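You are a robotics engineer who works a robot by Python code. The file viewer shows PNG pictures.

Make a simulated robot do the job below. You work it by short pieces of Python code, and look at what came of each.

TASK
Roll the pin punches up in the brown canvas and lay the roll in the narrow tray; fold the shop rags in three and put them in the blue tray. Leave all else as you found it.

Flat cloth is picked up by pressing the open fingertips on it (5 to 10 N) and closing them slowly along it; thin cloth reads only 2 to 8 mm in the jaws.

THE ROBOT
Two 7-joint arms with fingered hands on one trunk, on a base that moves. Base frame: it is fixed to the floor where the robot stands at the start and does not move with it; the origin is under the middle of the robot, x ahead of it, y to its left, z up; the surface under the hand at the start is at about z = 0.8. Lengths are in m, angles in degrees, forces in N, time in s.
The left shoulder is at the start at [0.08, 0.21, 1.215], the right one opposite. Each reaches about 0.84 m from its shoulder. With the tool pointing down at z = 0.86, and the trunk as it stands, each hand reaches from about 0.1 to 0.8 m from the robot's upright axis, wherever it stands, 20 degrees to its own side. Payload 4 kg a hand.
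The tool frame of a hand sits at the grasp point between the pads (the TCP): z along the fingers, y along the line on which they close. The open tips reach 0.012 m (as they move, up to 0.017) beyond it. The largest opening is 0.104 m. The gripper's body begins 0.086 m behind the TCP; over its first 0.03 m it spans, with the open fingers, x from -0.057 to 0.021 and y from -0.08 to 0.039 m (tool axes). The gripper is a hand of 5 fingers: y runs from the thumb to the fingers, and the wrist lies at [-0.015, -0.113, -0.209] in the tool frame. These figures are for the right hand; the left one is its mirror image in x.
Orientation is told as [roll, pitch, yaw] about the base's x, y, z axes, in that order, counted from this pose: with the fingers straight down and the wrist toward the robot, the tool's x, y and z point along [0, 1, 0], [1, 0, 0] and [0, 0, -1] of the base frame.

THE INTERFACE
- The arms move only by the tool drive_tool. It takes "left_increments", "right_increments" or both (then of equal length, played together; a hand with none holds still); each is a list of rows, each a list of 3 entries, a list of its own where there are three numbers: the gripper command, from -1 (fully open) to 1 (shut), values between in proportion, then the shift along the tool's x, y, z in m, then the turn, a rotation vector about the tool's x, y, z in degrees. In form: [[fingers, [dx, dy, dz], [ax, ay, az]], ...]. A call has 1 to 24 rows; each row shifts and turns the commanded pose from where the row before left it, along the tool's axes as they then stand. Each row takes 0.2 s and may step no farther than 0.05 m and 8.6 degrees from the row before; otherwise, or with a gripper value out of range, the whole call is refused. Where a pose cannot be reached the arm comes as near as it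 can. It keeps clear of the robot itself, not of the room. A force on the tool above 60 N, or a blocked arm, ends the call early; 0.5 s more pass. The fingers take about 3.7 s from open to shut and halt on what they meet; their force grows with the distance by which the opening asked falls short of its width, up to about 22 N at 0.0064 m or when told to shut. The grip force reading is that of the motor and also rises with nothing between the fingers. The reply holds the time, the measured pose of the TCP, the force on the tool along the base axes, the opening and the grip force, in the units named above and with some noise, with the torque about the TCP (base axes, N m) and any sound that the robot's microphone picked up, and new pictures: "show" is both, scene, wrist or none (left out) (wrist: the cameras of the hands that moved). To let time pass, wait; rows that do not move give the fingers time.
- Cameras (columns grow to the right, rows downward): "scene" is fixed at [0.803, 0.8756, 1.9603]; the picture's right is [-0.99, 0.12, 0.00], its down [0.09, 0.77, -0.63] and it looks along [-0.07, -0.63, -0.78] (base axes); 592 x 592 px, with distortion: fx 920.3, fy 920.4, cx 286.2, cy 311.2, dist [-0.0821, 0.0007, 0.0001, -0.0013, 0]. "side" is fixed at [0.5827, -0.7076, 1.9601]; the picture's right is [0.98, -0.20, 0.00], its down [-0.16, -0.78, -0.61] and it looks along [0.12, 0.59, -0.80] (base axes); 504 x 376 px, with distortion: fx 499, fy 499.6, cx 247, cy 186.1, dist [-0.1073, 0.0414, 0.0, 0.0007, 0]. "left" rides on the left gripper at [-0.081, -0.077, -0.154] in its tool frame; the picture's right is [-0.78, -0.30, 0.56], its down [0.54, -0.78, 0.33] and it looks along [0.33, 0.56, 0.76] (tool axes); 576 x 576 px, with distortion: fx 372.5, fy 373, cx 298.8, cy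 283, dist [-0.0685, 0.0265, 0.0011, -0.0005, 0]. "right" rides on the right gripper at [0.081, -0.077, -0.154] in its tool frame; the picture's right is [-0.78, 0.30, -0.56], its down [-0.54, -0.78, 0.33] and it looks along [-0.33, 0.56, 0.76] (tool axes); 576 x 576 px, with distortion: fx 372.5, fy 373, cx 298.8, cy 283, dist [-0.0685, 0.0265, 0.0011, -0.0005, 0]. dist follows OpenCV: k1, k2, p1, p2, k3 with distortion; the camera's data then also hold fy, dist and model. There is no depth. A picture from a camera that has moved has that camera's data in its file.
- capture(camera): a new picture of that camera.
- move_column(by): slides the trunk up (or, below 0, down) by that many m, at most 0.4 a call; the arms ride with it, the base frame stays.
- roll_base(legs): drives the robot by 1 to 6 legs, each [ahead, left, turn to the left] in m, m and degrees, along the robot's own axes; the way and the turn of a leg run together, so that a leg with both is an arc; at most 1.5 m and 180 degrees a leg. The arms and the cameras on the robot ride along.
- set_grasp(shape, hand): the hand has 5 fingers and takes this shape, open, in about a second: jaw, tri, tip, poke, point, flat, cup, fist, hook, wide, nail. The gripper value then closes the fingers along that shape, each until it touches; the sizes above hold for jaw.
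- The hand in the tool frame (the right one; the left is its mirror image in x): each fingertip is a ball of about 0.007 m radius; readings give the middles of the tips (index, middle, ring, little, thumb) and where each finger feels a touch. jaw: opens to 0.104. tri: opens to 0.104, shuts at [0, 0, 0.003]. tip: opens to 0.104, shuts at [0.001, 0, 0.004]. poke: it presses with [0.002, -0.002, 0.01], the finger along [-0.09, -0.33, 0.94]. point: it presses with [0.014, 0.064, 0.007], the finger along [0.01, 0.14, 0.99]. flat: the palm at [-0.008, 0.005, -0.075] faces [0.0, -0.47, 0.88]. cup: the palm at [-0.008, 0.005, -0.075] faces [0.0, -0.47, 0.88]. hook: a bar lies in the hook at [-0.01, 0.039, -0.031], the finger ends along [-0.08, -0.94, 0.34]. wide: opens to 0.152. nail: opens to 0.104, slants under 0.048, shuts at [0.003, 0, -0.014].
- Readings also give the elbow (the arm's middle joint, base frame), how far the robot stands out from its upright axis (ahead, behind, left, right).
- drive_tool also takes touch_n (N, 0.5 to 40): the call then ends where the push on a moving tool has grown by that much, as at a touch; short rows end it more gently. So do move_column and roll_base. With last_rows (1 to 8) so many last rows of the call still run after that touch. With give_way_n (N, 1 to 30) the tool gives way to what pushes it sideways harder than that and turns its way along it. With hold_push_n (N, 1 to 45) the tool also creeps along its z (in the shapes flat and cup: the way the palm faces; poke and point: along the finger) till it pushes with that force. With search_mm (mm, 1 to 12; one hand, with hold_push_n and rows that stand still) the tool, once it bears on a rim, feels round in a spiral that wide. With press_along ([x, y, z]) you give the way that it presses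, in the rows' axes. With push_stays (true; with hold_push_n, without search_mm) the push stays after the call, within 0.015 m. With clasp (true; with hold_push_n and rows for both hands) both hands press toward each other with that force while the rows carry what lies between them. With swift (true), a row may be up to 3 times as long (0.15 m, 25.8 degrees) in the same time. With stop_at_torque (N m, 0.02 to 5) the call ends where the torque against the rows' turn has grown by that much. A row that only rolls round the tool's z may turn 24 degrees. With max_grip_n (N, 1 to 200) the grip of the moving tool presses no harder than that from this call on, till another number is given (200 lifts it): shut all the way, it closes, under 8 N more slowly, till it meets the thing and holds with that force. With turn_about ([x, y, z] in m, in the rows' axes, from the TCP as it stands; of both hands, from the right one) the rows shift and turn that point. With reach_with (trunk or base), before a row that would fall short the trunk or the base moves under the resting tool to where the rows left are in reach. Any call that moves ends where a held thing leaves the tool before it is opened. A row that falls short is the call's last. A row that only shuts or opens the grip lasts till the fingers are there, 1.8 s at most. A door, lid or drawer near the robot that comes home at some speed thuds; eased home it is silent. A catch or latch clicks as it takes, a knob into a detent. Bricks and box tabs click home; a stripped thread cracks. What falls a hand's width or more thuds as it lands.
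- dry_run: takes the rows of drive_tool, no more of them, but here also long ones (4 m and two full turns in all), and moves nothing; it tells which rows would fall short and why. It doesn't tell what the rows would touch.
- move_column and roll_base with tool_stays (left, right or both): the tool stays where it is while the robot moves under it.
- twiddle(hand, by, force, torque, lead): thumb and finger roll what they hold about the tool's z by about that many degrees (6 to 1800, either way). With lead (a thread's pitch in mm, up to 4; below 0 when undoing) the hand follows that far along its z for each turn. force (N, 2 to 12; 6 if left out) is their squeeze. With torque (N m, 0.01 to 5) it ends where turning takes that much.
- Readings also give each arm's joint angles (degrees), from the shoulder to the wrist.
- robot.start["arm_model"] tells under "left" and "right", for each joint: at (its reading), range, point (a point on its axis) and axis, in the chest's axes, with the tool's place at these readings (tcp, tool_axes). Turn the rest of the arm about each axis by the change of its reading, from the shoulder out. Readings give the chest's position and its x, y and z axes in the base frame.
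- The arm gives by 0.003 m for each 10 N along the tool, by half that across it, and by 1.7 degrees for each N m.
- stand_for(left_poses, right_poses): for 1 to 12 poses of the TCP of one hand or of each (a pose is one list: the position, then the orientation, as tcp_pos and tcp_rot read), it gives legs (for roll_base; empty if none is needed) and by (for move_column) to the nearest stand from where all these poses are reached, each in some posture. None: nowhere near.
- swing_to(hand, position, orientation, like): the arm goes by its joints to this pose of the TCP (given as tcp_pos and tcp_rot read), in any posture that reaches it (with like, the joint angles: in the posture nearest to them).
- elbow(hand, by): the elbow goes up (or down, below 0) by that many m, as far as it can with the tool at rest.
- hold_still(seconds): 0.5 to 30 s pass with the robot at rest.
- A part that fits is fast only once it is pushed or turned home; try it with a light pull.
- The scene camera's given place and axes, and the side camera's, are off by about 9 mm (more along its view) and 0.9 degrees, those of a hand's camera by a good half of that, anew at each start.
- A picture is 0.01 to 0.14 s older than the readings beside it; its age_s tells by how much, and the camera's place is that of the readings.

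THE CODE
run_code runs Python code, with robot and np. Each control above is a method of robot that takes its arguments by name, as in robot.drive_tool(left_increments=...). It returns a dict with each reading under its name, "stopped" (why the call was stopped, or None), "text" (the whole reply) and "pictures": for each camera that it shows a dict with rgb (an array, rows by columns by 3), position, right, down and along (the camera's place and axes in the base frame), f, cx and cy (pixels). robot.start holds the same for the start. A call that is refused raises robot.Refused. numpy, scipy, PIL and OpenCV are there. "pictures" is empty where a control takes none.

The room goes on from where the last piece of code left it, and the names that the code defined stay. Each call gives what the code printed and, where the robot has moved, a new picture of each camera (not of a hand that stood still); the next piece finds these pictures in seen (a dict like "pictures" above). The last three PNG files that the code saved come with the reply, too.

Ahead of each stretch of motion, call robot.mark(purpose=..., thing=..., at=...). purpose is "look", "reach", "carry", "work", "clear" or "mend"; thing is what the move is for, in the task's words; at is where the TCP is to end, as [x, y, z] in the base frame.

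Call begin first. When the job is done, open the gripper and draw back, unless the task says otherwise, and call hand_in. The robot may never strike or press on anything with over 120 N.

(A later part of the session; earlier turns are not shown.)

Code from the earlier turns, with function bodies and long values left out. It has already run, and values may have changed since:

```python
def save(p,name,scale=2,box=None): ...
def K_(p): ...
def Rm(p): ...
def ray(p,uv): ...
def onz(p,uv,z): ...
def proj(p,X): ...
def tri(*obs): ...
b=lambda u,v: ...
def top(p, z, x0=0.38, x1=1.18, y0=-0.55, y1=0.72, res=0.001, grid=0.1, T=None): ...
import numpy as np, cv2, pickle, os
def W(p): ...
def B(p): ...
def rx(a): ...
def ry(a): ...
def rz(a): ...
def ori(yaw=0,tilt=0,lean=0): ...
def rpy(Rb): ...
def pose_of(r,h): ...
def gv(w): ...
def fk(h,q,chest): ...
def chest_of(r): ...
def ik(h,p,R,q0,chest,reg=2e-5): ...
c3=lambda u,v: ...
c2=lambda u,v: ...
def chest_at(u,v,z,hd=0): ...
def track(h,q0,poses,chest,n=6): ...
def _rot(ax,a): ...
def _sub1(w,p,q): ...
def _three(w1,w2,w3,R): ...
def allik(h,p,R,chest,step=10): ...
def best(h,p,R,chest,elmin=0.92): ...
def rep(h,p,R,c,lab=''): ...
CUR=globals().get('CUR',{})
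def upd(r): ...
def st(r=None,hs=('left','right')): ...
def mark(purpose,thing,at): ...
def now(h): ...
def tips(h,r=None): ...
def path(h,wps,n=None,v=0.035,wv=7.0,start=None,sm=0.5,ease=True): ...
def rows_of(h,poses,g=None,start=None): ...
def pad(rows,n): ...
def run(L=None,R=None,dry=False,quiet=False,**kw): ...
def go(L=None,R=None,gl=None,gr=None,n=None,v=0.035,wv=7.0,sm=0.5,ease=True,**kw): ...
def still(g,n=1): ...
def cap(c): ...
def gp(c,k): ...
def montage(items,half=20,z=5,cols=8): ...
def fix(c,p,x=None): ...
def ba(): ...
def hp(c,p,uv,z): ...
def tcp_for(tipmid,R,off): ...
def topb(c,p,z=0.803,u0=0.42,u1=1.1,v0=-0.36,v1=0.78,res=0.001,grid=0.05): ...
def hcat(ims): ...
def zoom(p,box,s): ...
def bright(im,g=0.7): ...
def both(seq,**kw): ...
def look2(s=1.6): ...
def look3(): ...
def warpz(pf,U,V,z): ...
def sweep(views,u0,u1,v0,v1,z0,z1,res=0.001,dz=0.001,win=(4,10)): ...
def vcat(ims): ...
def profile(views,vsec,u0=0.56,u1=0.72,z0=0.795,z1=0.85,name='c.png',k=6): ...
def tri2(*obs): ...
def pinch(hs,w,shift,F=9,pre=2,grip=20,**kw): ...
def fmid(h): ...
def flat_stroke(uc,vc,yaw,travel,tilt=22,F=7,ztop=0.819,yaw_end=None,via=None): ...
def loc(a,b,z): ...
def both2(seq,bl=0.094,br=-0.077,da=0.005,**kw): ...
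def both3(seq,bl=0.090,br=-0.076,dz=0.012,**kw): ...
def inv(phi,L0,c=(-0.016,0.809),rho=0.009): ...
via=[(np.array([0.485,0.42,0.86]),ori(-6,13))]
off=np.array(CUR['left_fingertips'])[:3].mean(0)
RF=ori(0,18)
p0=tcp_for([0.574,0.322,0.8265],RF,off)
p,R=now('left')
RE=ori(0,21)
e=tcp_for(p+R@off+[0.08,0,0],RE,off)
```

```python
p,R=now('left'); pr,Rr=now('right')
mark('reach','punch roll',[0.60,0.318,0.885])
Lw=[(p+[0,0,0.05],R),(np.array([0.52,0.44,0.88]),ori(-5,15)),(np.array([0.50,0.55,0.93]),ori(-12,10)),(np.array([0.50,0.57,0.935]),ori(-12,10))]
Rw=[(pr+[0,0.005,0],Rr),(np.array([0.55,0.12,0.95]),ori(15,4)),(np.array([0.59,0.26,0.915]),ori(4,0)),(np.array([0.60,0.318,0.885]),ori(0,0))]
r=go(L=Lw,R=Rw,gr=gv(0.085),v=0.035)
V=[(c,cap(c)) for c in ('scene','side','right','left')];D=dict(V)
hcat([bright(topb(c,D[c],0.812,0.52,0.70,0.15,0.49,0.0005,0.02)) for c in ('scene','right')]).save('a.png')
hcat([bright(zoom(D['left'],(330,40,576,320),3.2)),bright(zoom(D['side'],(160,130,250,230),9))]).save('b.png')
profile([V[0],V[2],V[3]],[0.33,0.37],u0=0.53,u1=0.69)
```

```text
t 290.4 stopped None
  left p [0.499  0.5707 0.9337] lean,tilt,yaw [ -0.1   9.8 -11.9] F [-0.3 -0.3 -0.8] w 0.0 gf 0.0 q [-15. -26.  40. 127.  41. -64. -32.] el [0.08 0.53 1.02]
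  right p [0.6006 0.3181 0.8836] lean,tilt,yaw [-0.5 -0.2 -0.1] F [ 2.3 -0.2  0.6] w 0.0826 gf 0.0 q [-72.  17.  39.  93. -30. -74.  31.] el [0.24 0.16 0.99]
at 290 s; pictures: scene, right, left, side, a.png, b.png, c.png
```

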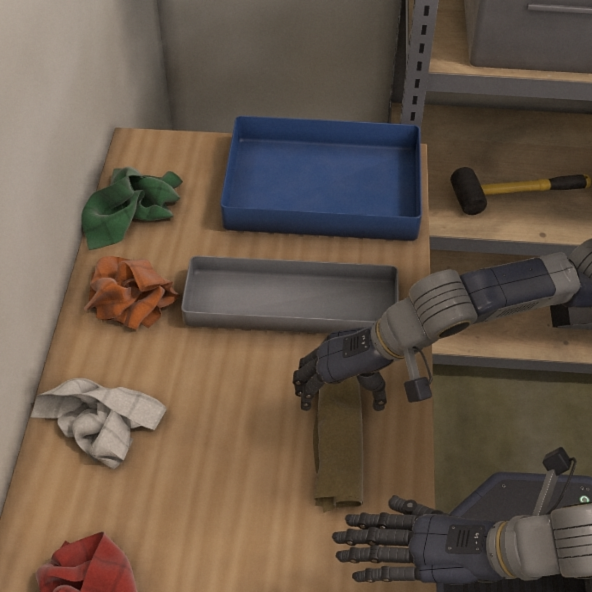

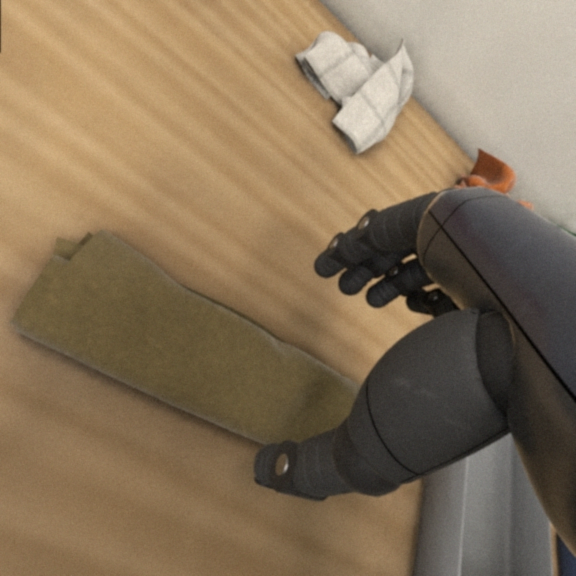

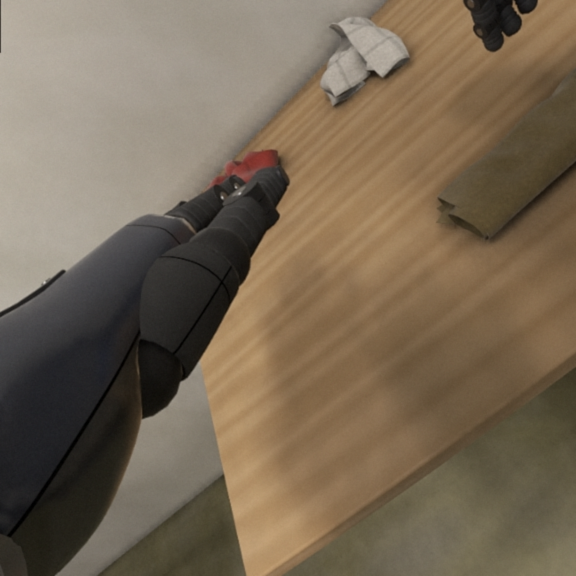

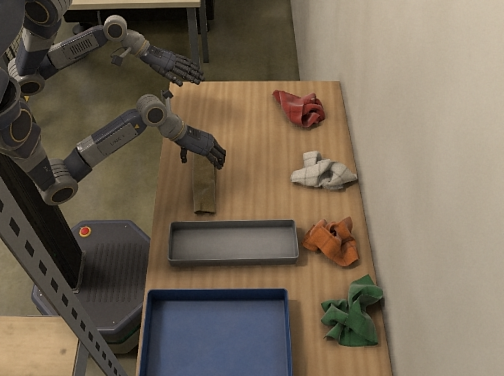

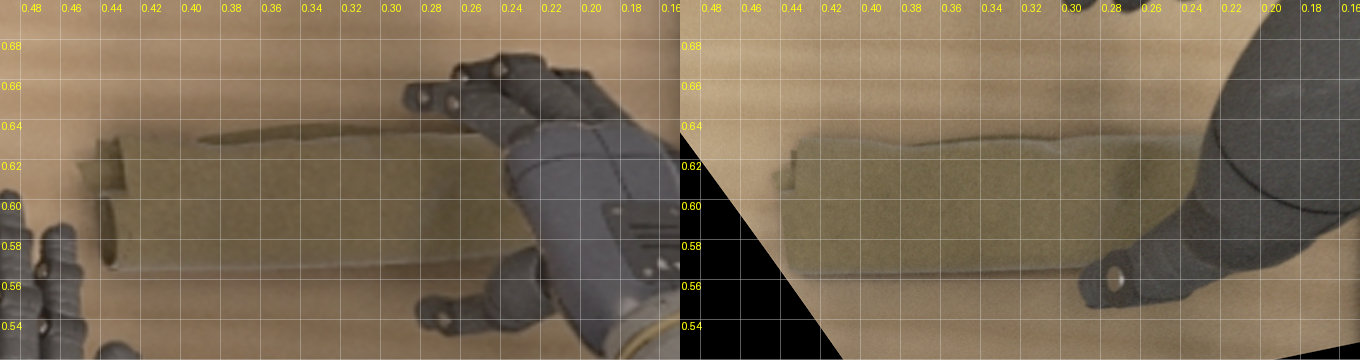

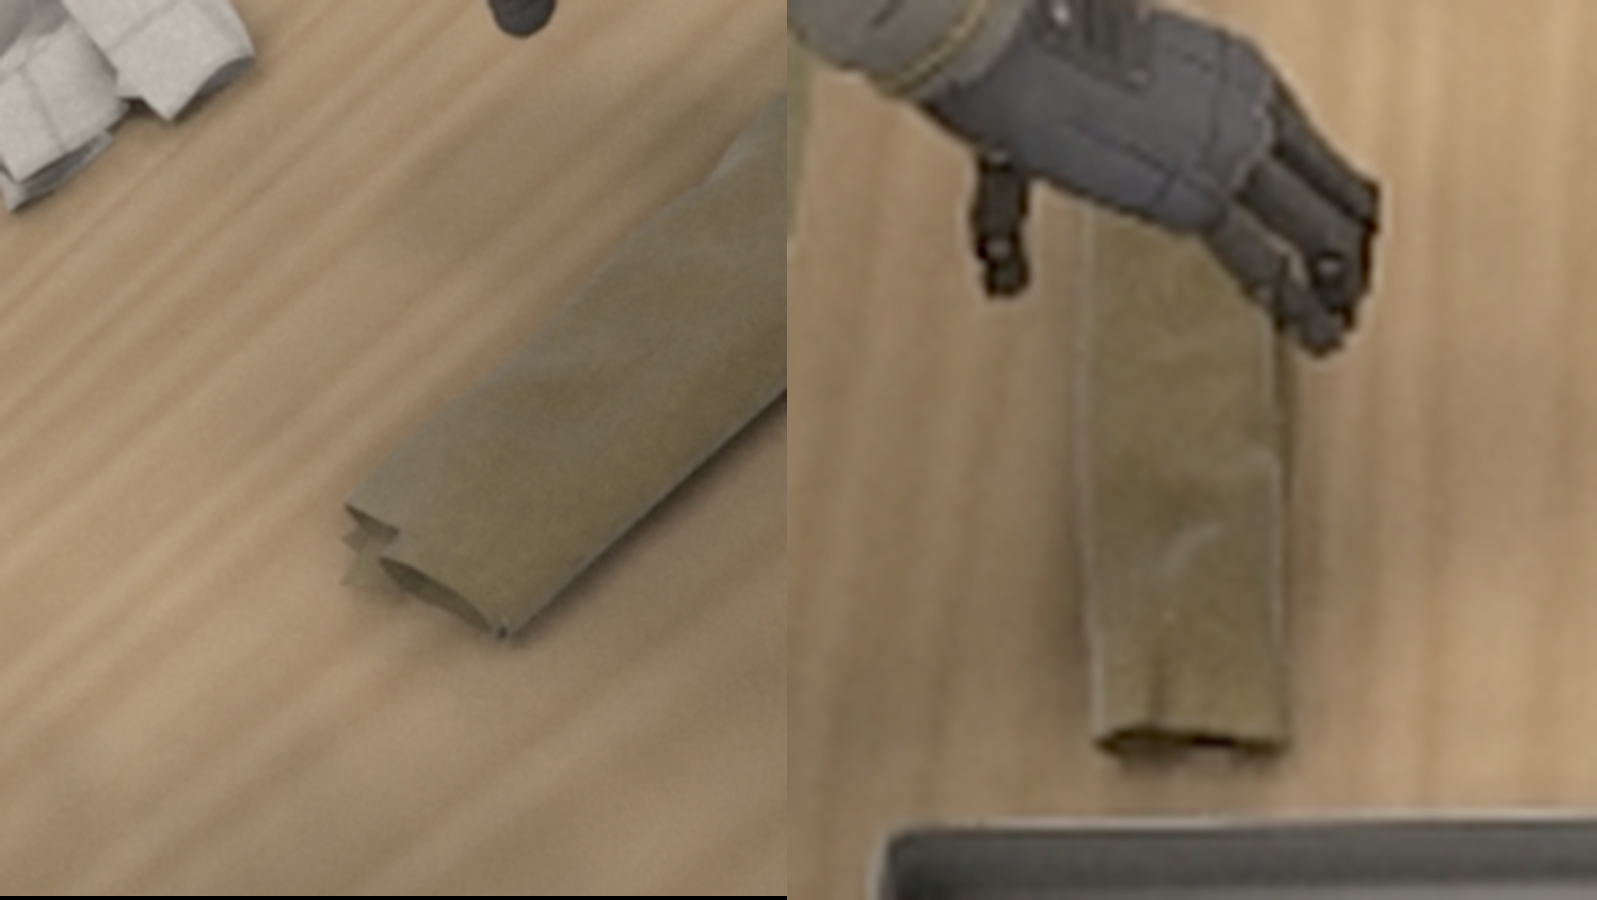

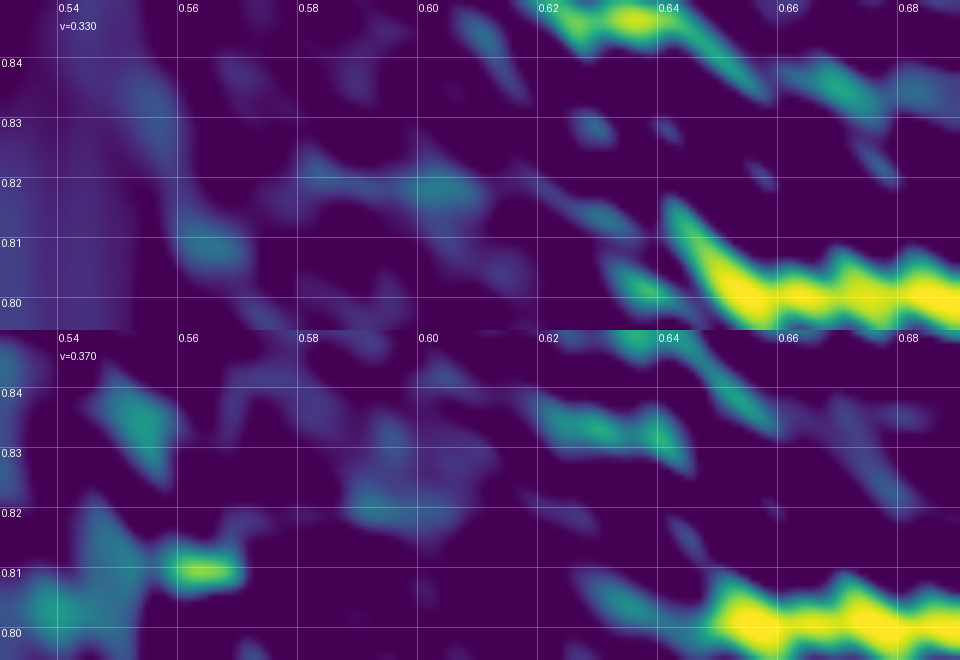

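```python
pg=np.array([0.6005,0.319,0.8145]); Rg=ori(1.5,-1.5)
mark('work','punch roll',pg+[0.02,0,0])
r=go(R=[(pg+[0,0,0.02],Rg),(pg,Rg)],gr=gv(0.078),v=0.024,quiet=True)
r=run(None,still(gv(0.078),3),hold_push_n=10); print(tips('right'))
r=run(None,[[gv(0.078-0.0046*(i+1)),[0,0.002,0],[0,0,0]] for i in range(10)]+still(gv(0.032),1),hold_push_n=10,max_grip_n=12)
print(tips('right'))
look2(); look3()
```

```text
t 292.5 stopped None
  right p [0.6005 0.3188 0.8125] lean,tilt,yaw [ 0.3 -0.9  1.4] F [ 1.9 -1.2  7.5] w 0.0783 gf 0.1 q [-70.  13.  39.  83. -28. -62.  36.] el [0.24 0.14 0.99]
  > right_touch: [-, [-0.0103, 0.0469, 0.0109], -, -, -]
[[0.6469 0.3253 0.8078]
 [0.6462 0.3094 0.8084]
 [0.6482 0.2921 0.8111]
 [0.6497 0.2767 0.8264]
 [0.5534 0.3175 0.8112]]
t 294.9 stopped None
  right p [0.6185 0.3203 0.8125] lean,tilt,yaw [ 0.5 -1.1  1.5] F [-4.6  0.3 10.9] w 0.0446 gf 12.4 q [-67.  16.  39.  79. -28. -60.  32.] el [0.25 0.16 0.99]
  > right_touch: [[0.0099, 0.0292, 0.0117], [-0.0086, 0.0259, 0.0115], -, -, -]
[[0.6464 0.3272 0.8081]
 [0.6456 0.3093 0.8077]
 [0.6457 0.2932 0.8118]
 [0.6466 0.278  0.8246]
 [0.5845 0.3203 0.8093]]
at 295 s; pictures: scene, right, side, a.png, b.png
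```

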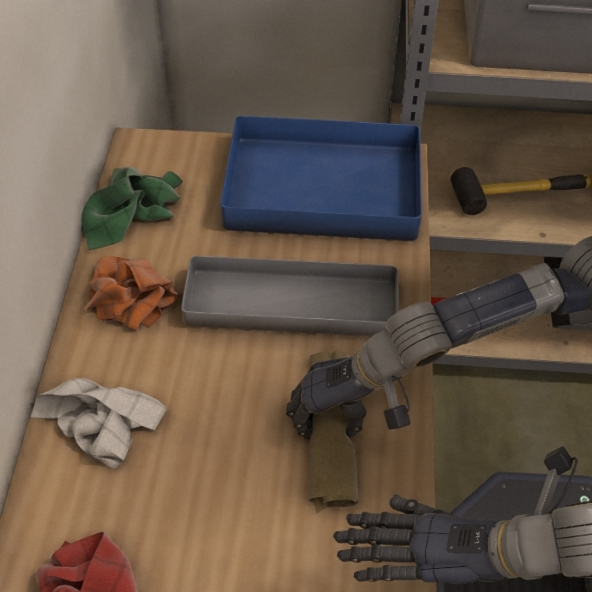

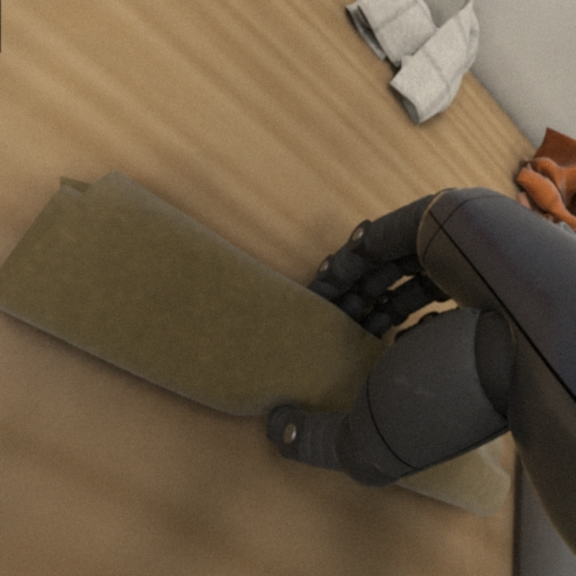

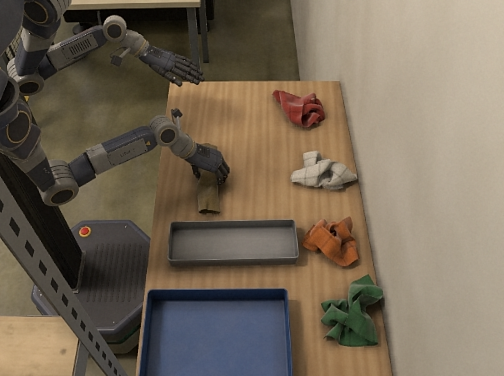

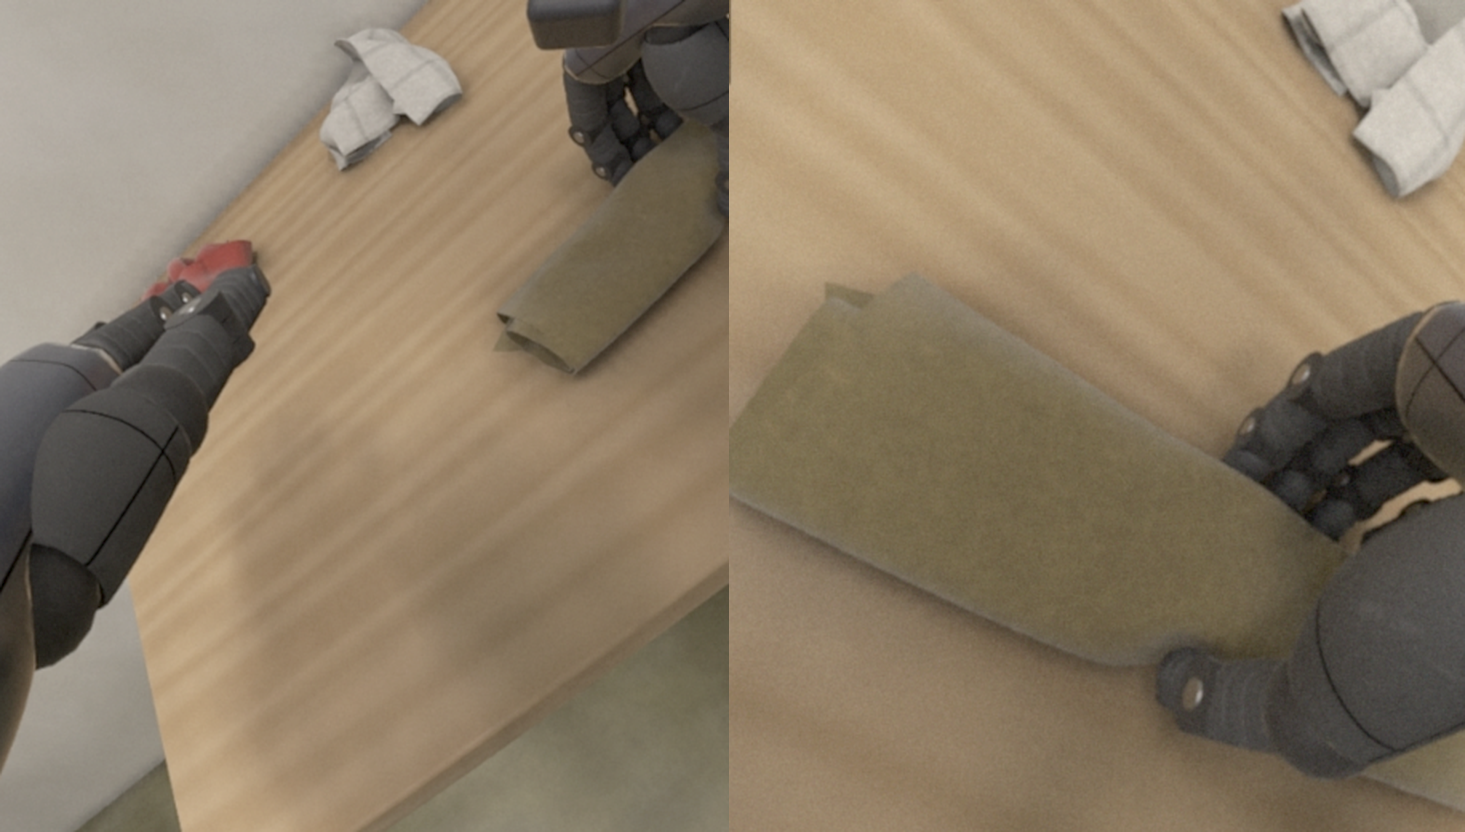

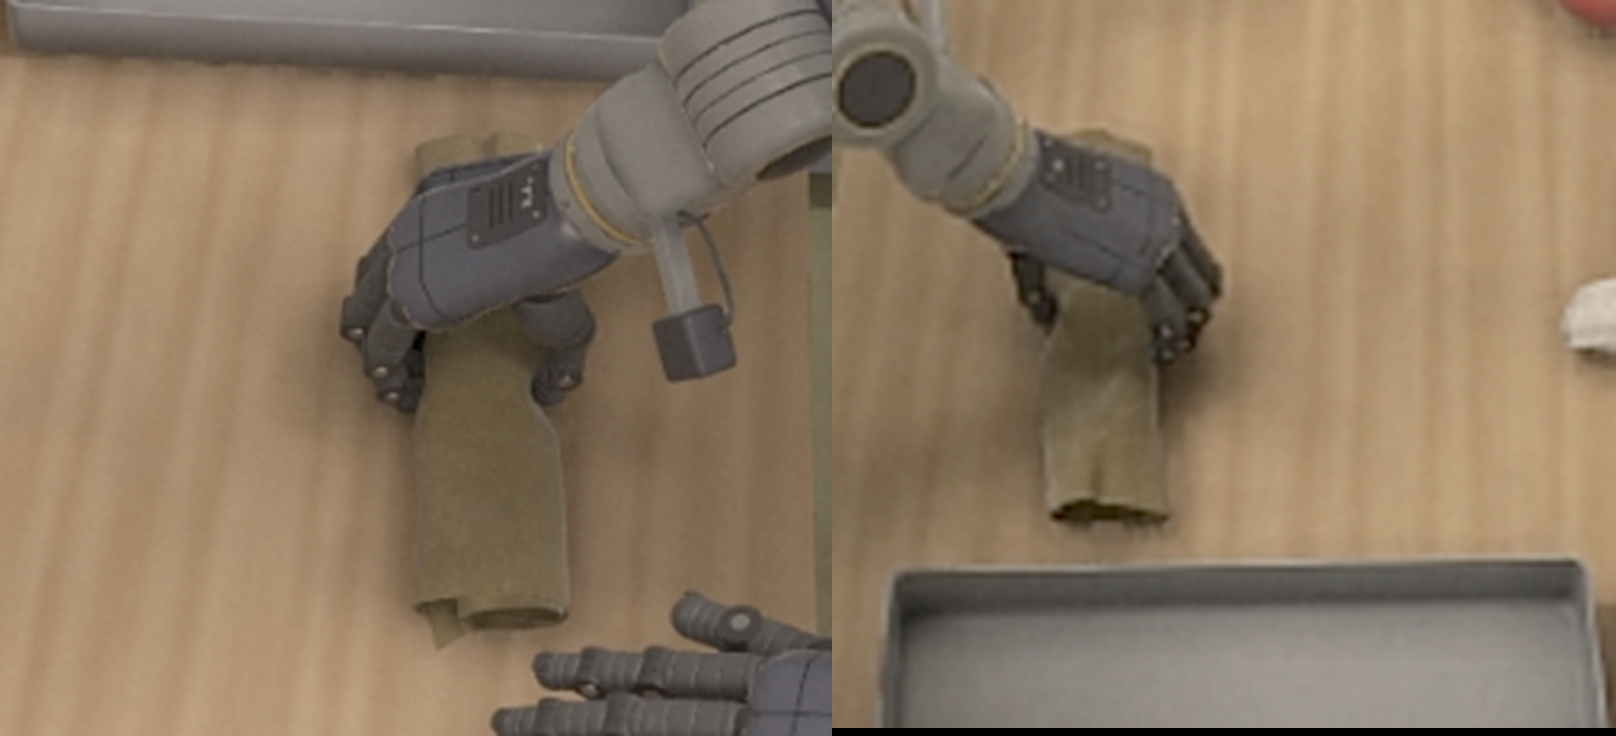

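```python
mark('work','punch roll',[0.604,0.32,0.8125])
p,R=now('right'); R2=ori(1.5,1.5)
rows=rows_of('right',path('right',[(np.array([0.6045,0.32,0.8150]),R2)],n=5),g=gv(0.070))
r=run(None,rows,quiet=True)
r=run(None,still(gv(0.070),2),hold_push_n=10); print(tips('right'))
r=run(None,[[gv(0.070-0.0046*(i+1)),[0,-0.0012,0],[0,0,0]] for i in range(6)]+still(1,2),hold_push_n=11,max_grip_n=22)
print(tips('right'))
look2(); look3()
```

```text
t 297.0 stopped None
  right p [0.6069 0.3189 0.8122] lean,tilt,yaw [-0.3  1.1  1.6] F [ 4.7 -0.1 11. ] w 0.0697 gf 0.0 q [-70.  13.  38.  82. -30. -60.  37.] el [0.24 0.14 0.99]
  > right_touch: [-, -, -, -, [0.003, -0.0476, 0.0113]]
[[0.6488 0.3262 0.8095]
 [0.6505 0.3093 0.8089]
 [0.6493 0.2931 0.8123]
 [0.6518 0.2775 0.8266]
 [0.5641 0.3178 0.8082]]
t 299.0 stopped None
  right p [0.6007 0.3189 0.8122] lean,tilt,yaw [-0.3  1.3  1.7] F [ 6.9 -2.8 11.3] w 0.0467 gf 21.6 q [-71.  12.  37.  83. -30. -60.  38.] el [0.23 0.13 0.99]
  > right_touch: [-, -, -, -, [0.0047, -0.0307, 0.0111]]
[[0.6348 0.3263 0.8085]
 [0.6349 0.3097 0.8099]
 [0.6343 0.2921 0.813 ]
 [0.6312 0.2759 0.8255]
 [0.5728 0.3181 0.8096]]
at 299 s; pictures: scene, right, side, a.png, b.png
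```

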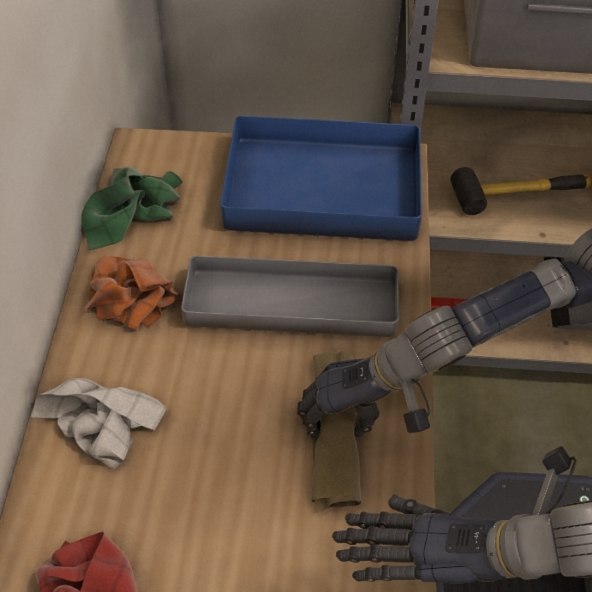

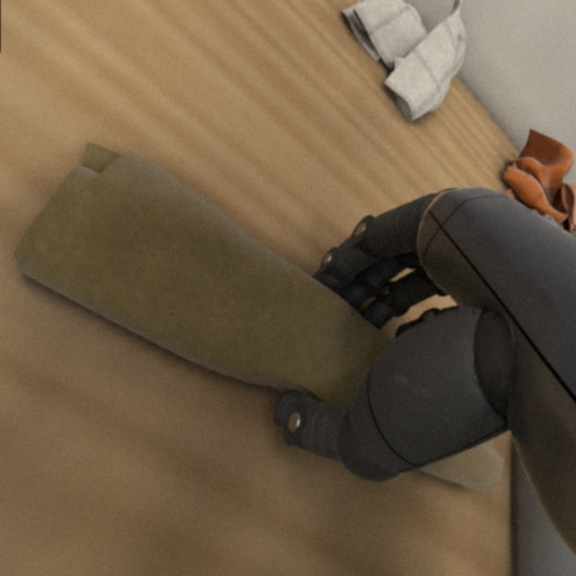

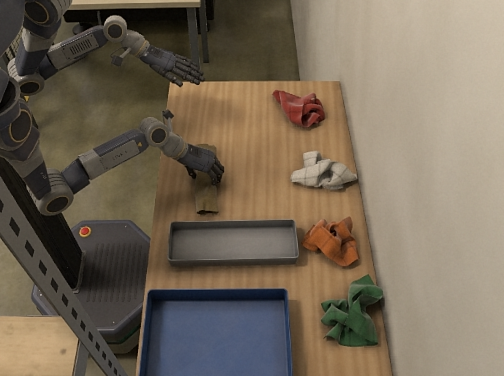

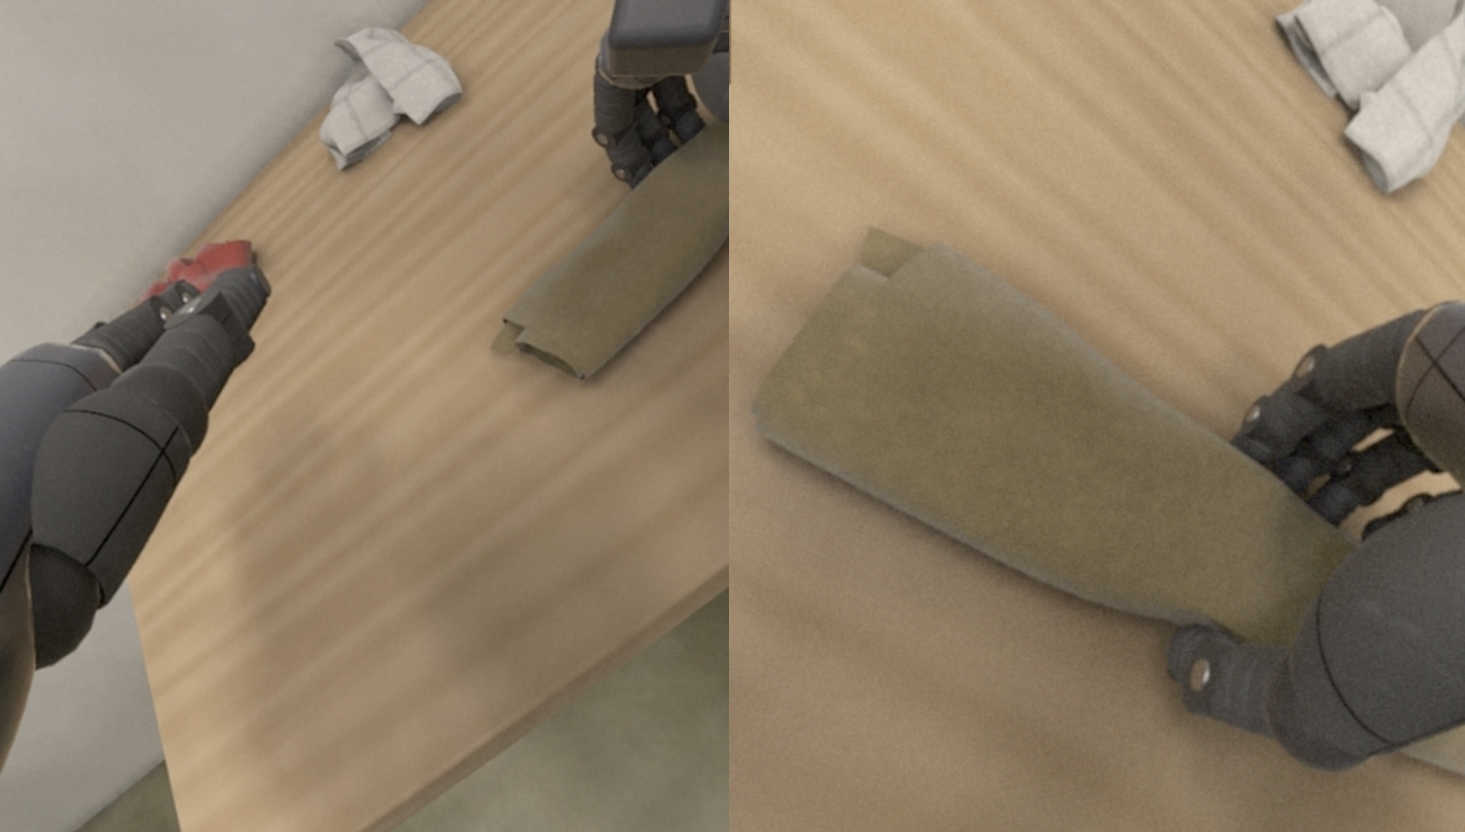

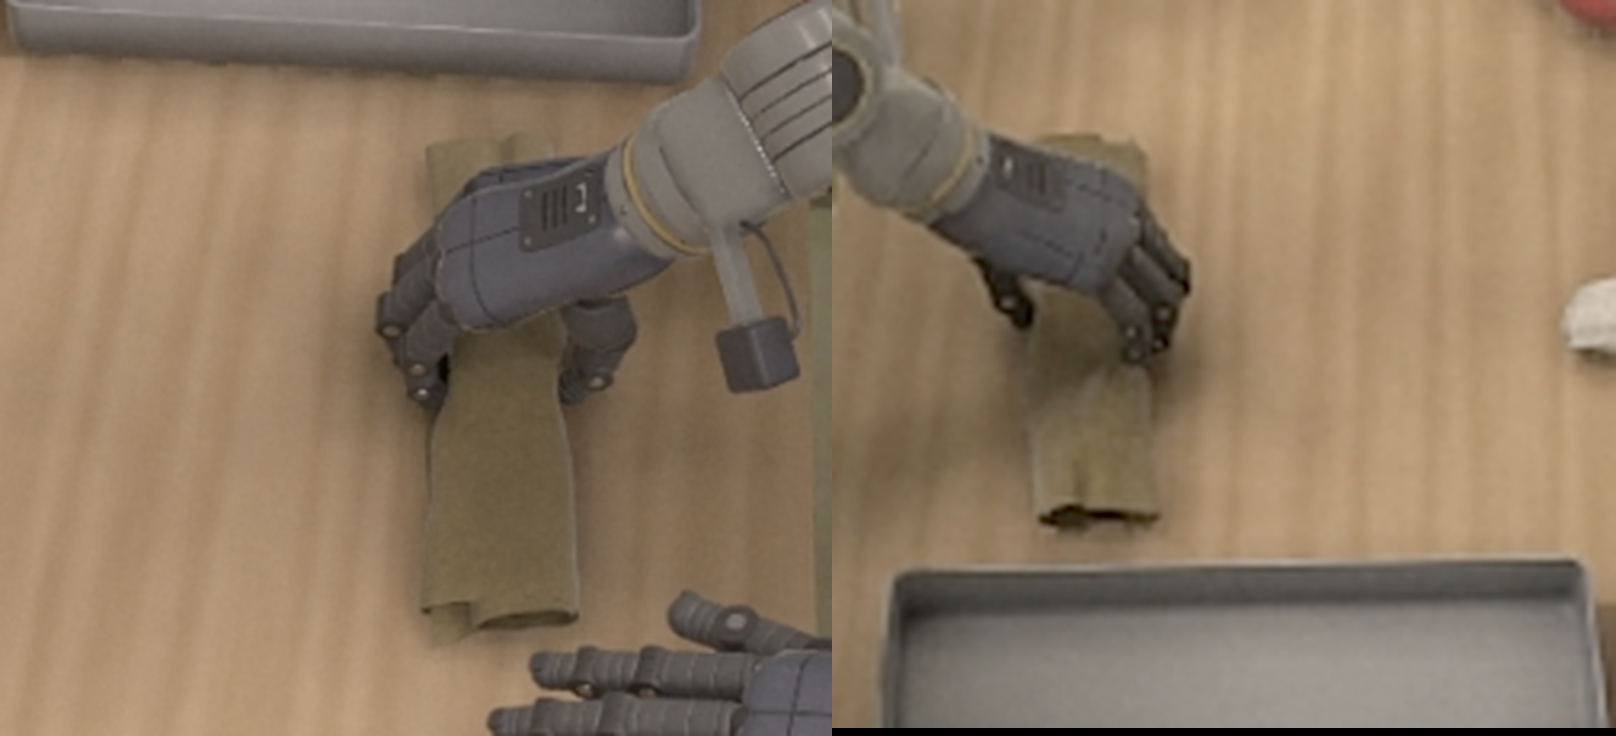

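```python
p,R=now('right')
mark('work','brown canvas',[0.715,0.319,0.815])
wp=[(p+[0.002,0,0.02],R),(np.array([0.612,0.319,0.865]),ori(1.5,4)),(np.array([0.635,0.319,0.888]),ori(1.5,8))]
r=go(R=wp,v=0.016)
print(tips('right'))
look2(); look3()
```

```text
t 301.0 stopped None
  right p [0.6331 0.3181 0.8832] lean,tilt,yaw [-0.   8.   1.3] F [ 0.8 -0.4 -3.5] w 0.0116 gf 21.6 q [-68.  15.  36.  90. -32. -64.  34.] el [0.24 0.15 0.99]
[[0.6471 0.3246 0.8814]
 [0.6429 0.3069 0.8826]
 [0.6505 0.2903 0.8872]
 [0.6446 0.2758 0.8972]
 [0.6349 0.3195 0.8859]]
at 302 s; pictures: scene, right, side, a.png, b.png
```

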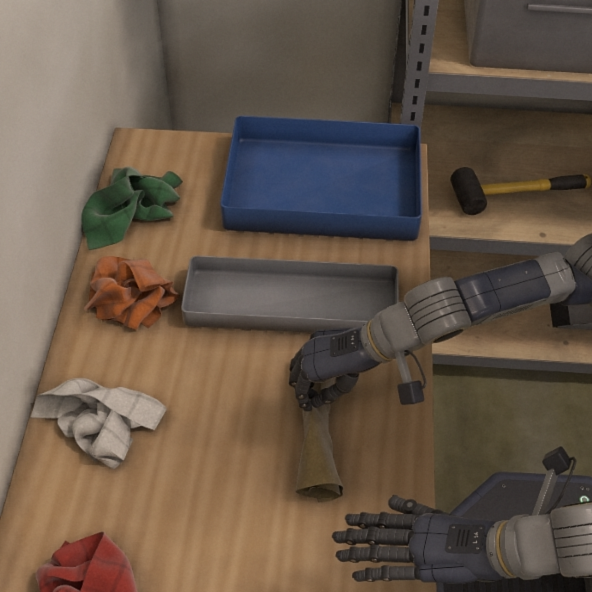

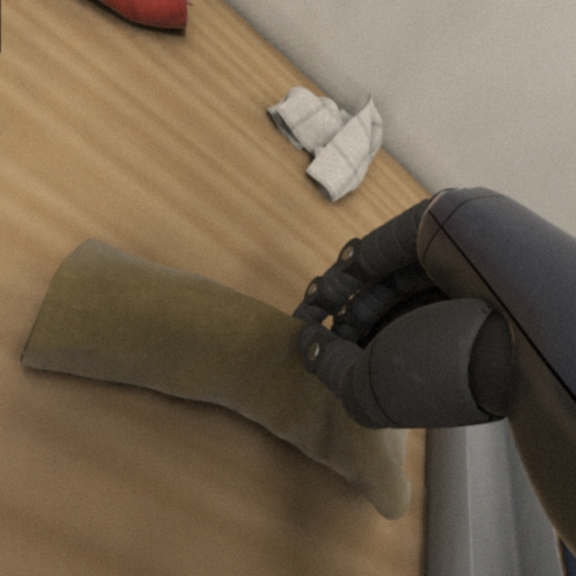

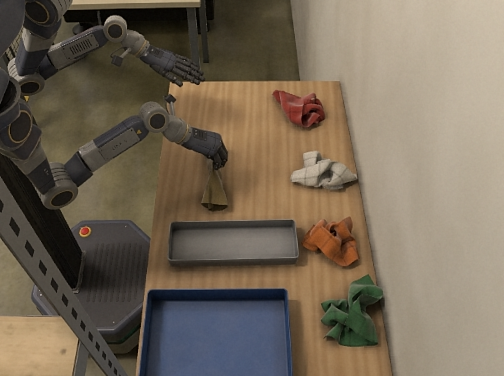

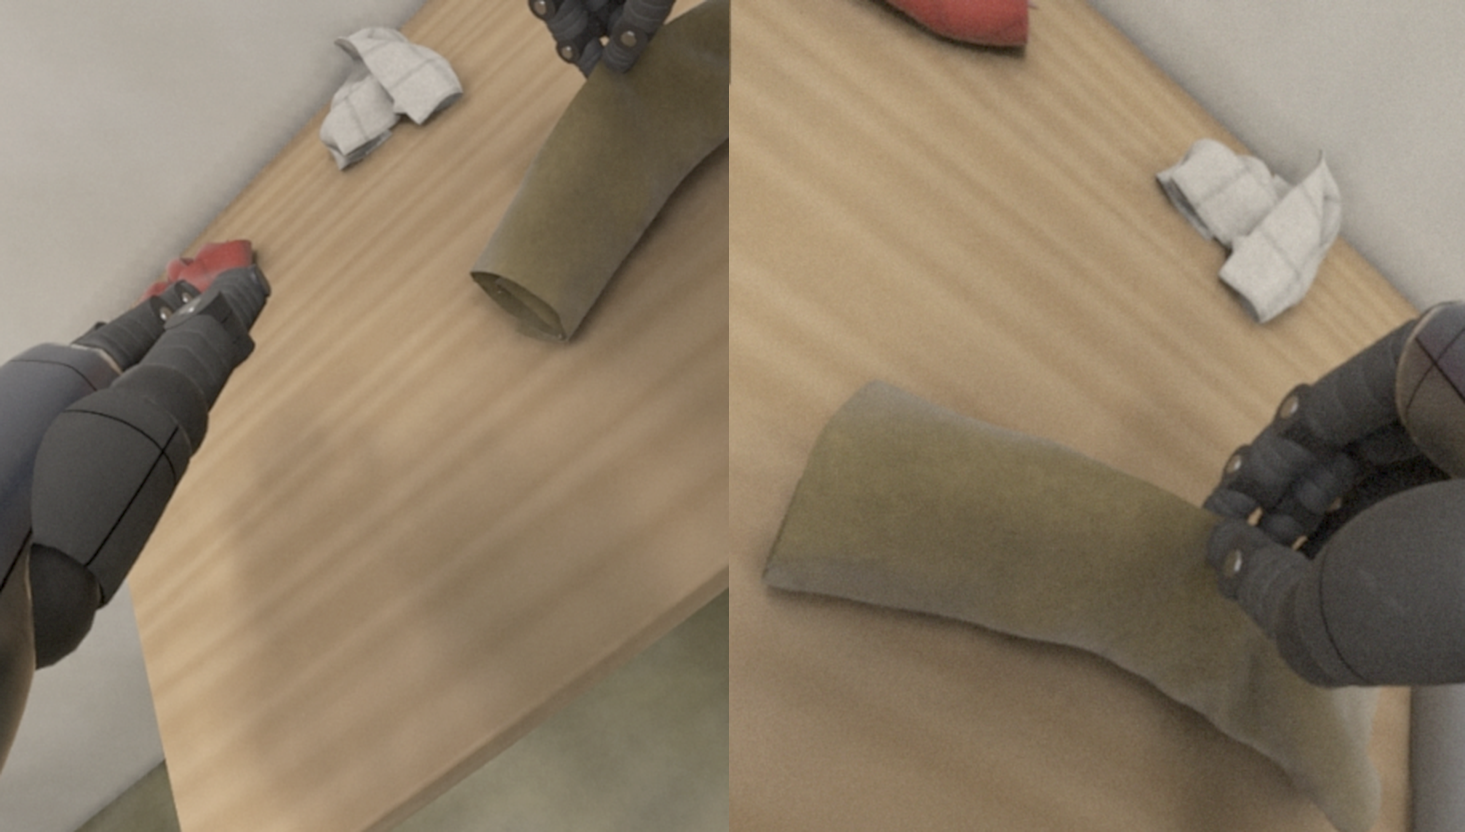

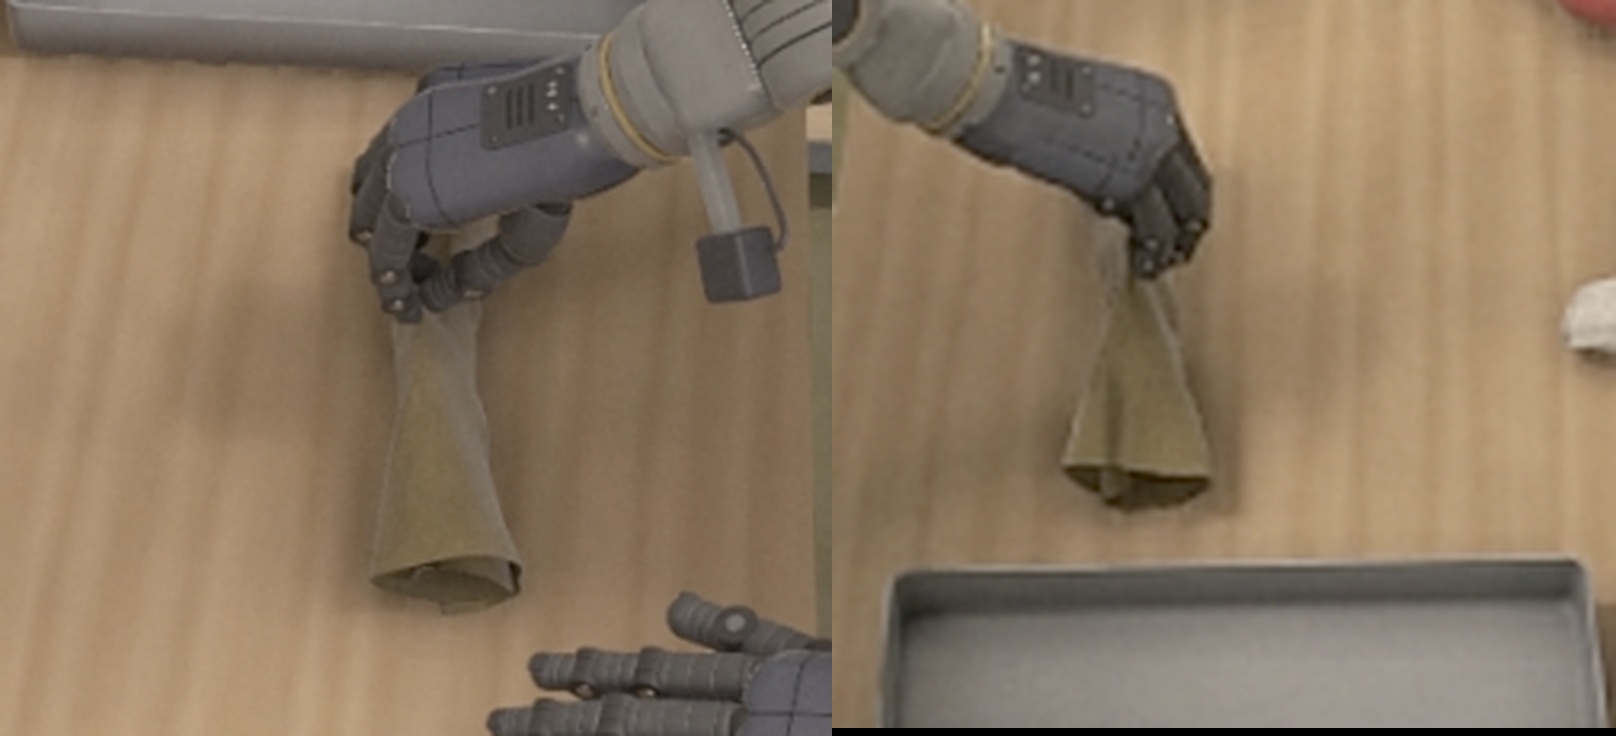

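```python
mark('mend','brown canvas',[0.72,0.319,0.88])
wp=[(np.array([0.645,0.319,0.91]),ori(1.5,8)),(np.array([0.68,0.319,0.912]),ori(1.5,8)),(np.array([0.708,0.319,0.895]),ori(1.5,8)),(np.array([0.722,0.319,0.878]),ori(1.5,6))]
r=go(R=wp,v=0.014)
print(tips('right'))
look2()
hcat([bright(zoom(cap('scene'),(150,300,410,530),3.2)),bright(zoom(cap('side'),(170,120,310,250),5.6))]).save('b.png')
```

```text
t 304.9 stopped None
  right p [0.7218 0.3197 0.8773] lean,tilt,yaw [-0.1  6.2  1.4] F [ 0.6 -1.1 -0.5] w 0.0051 gf 22.4 q [-54.  31.  38.  71. -33. -56.  21.] el [0.3  0.21 1.02]
[[0.7357 0.3285 0.874 ]
 [0.7287 0.3098 0.876 ]
 [0.7318 0.293  0.8795]
 [0.7288 0.2776 0.8902]
 [0.7259 0.3227 0.8793]]
at 305 s; pictures: scene, right, side, a.png, b.png
```

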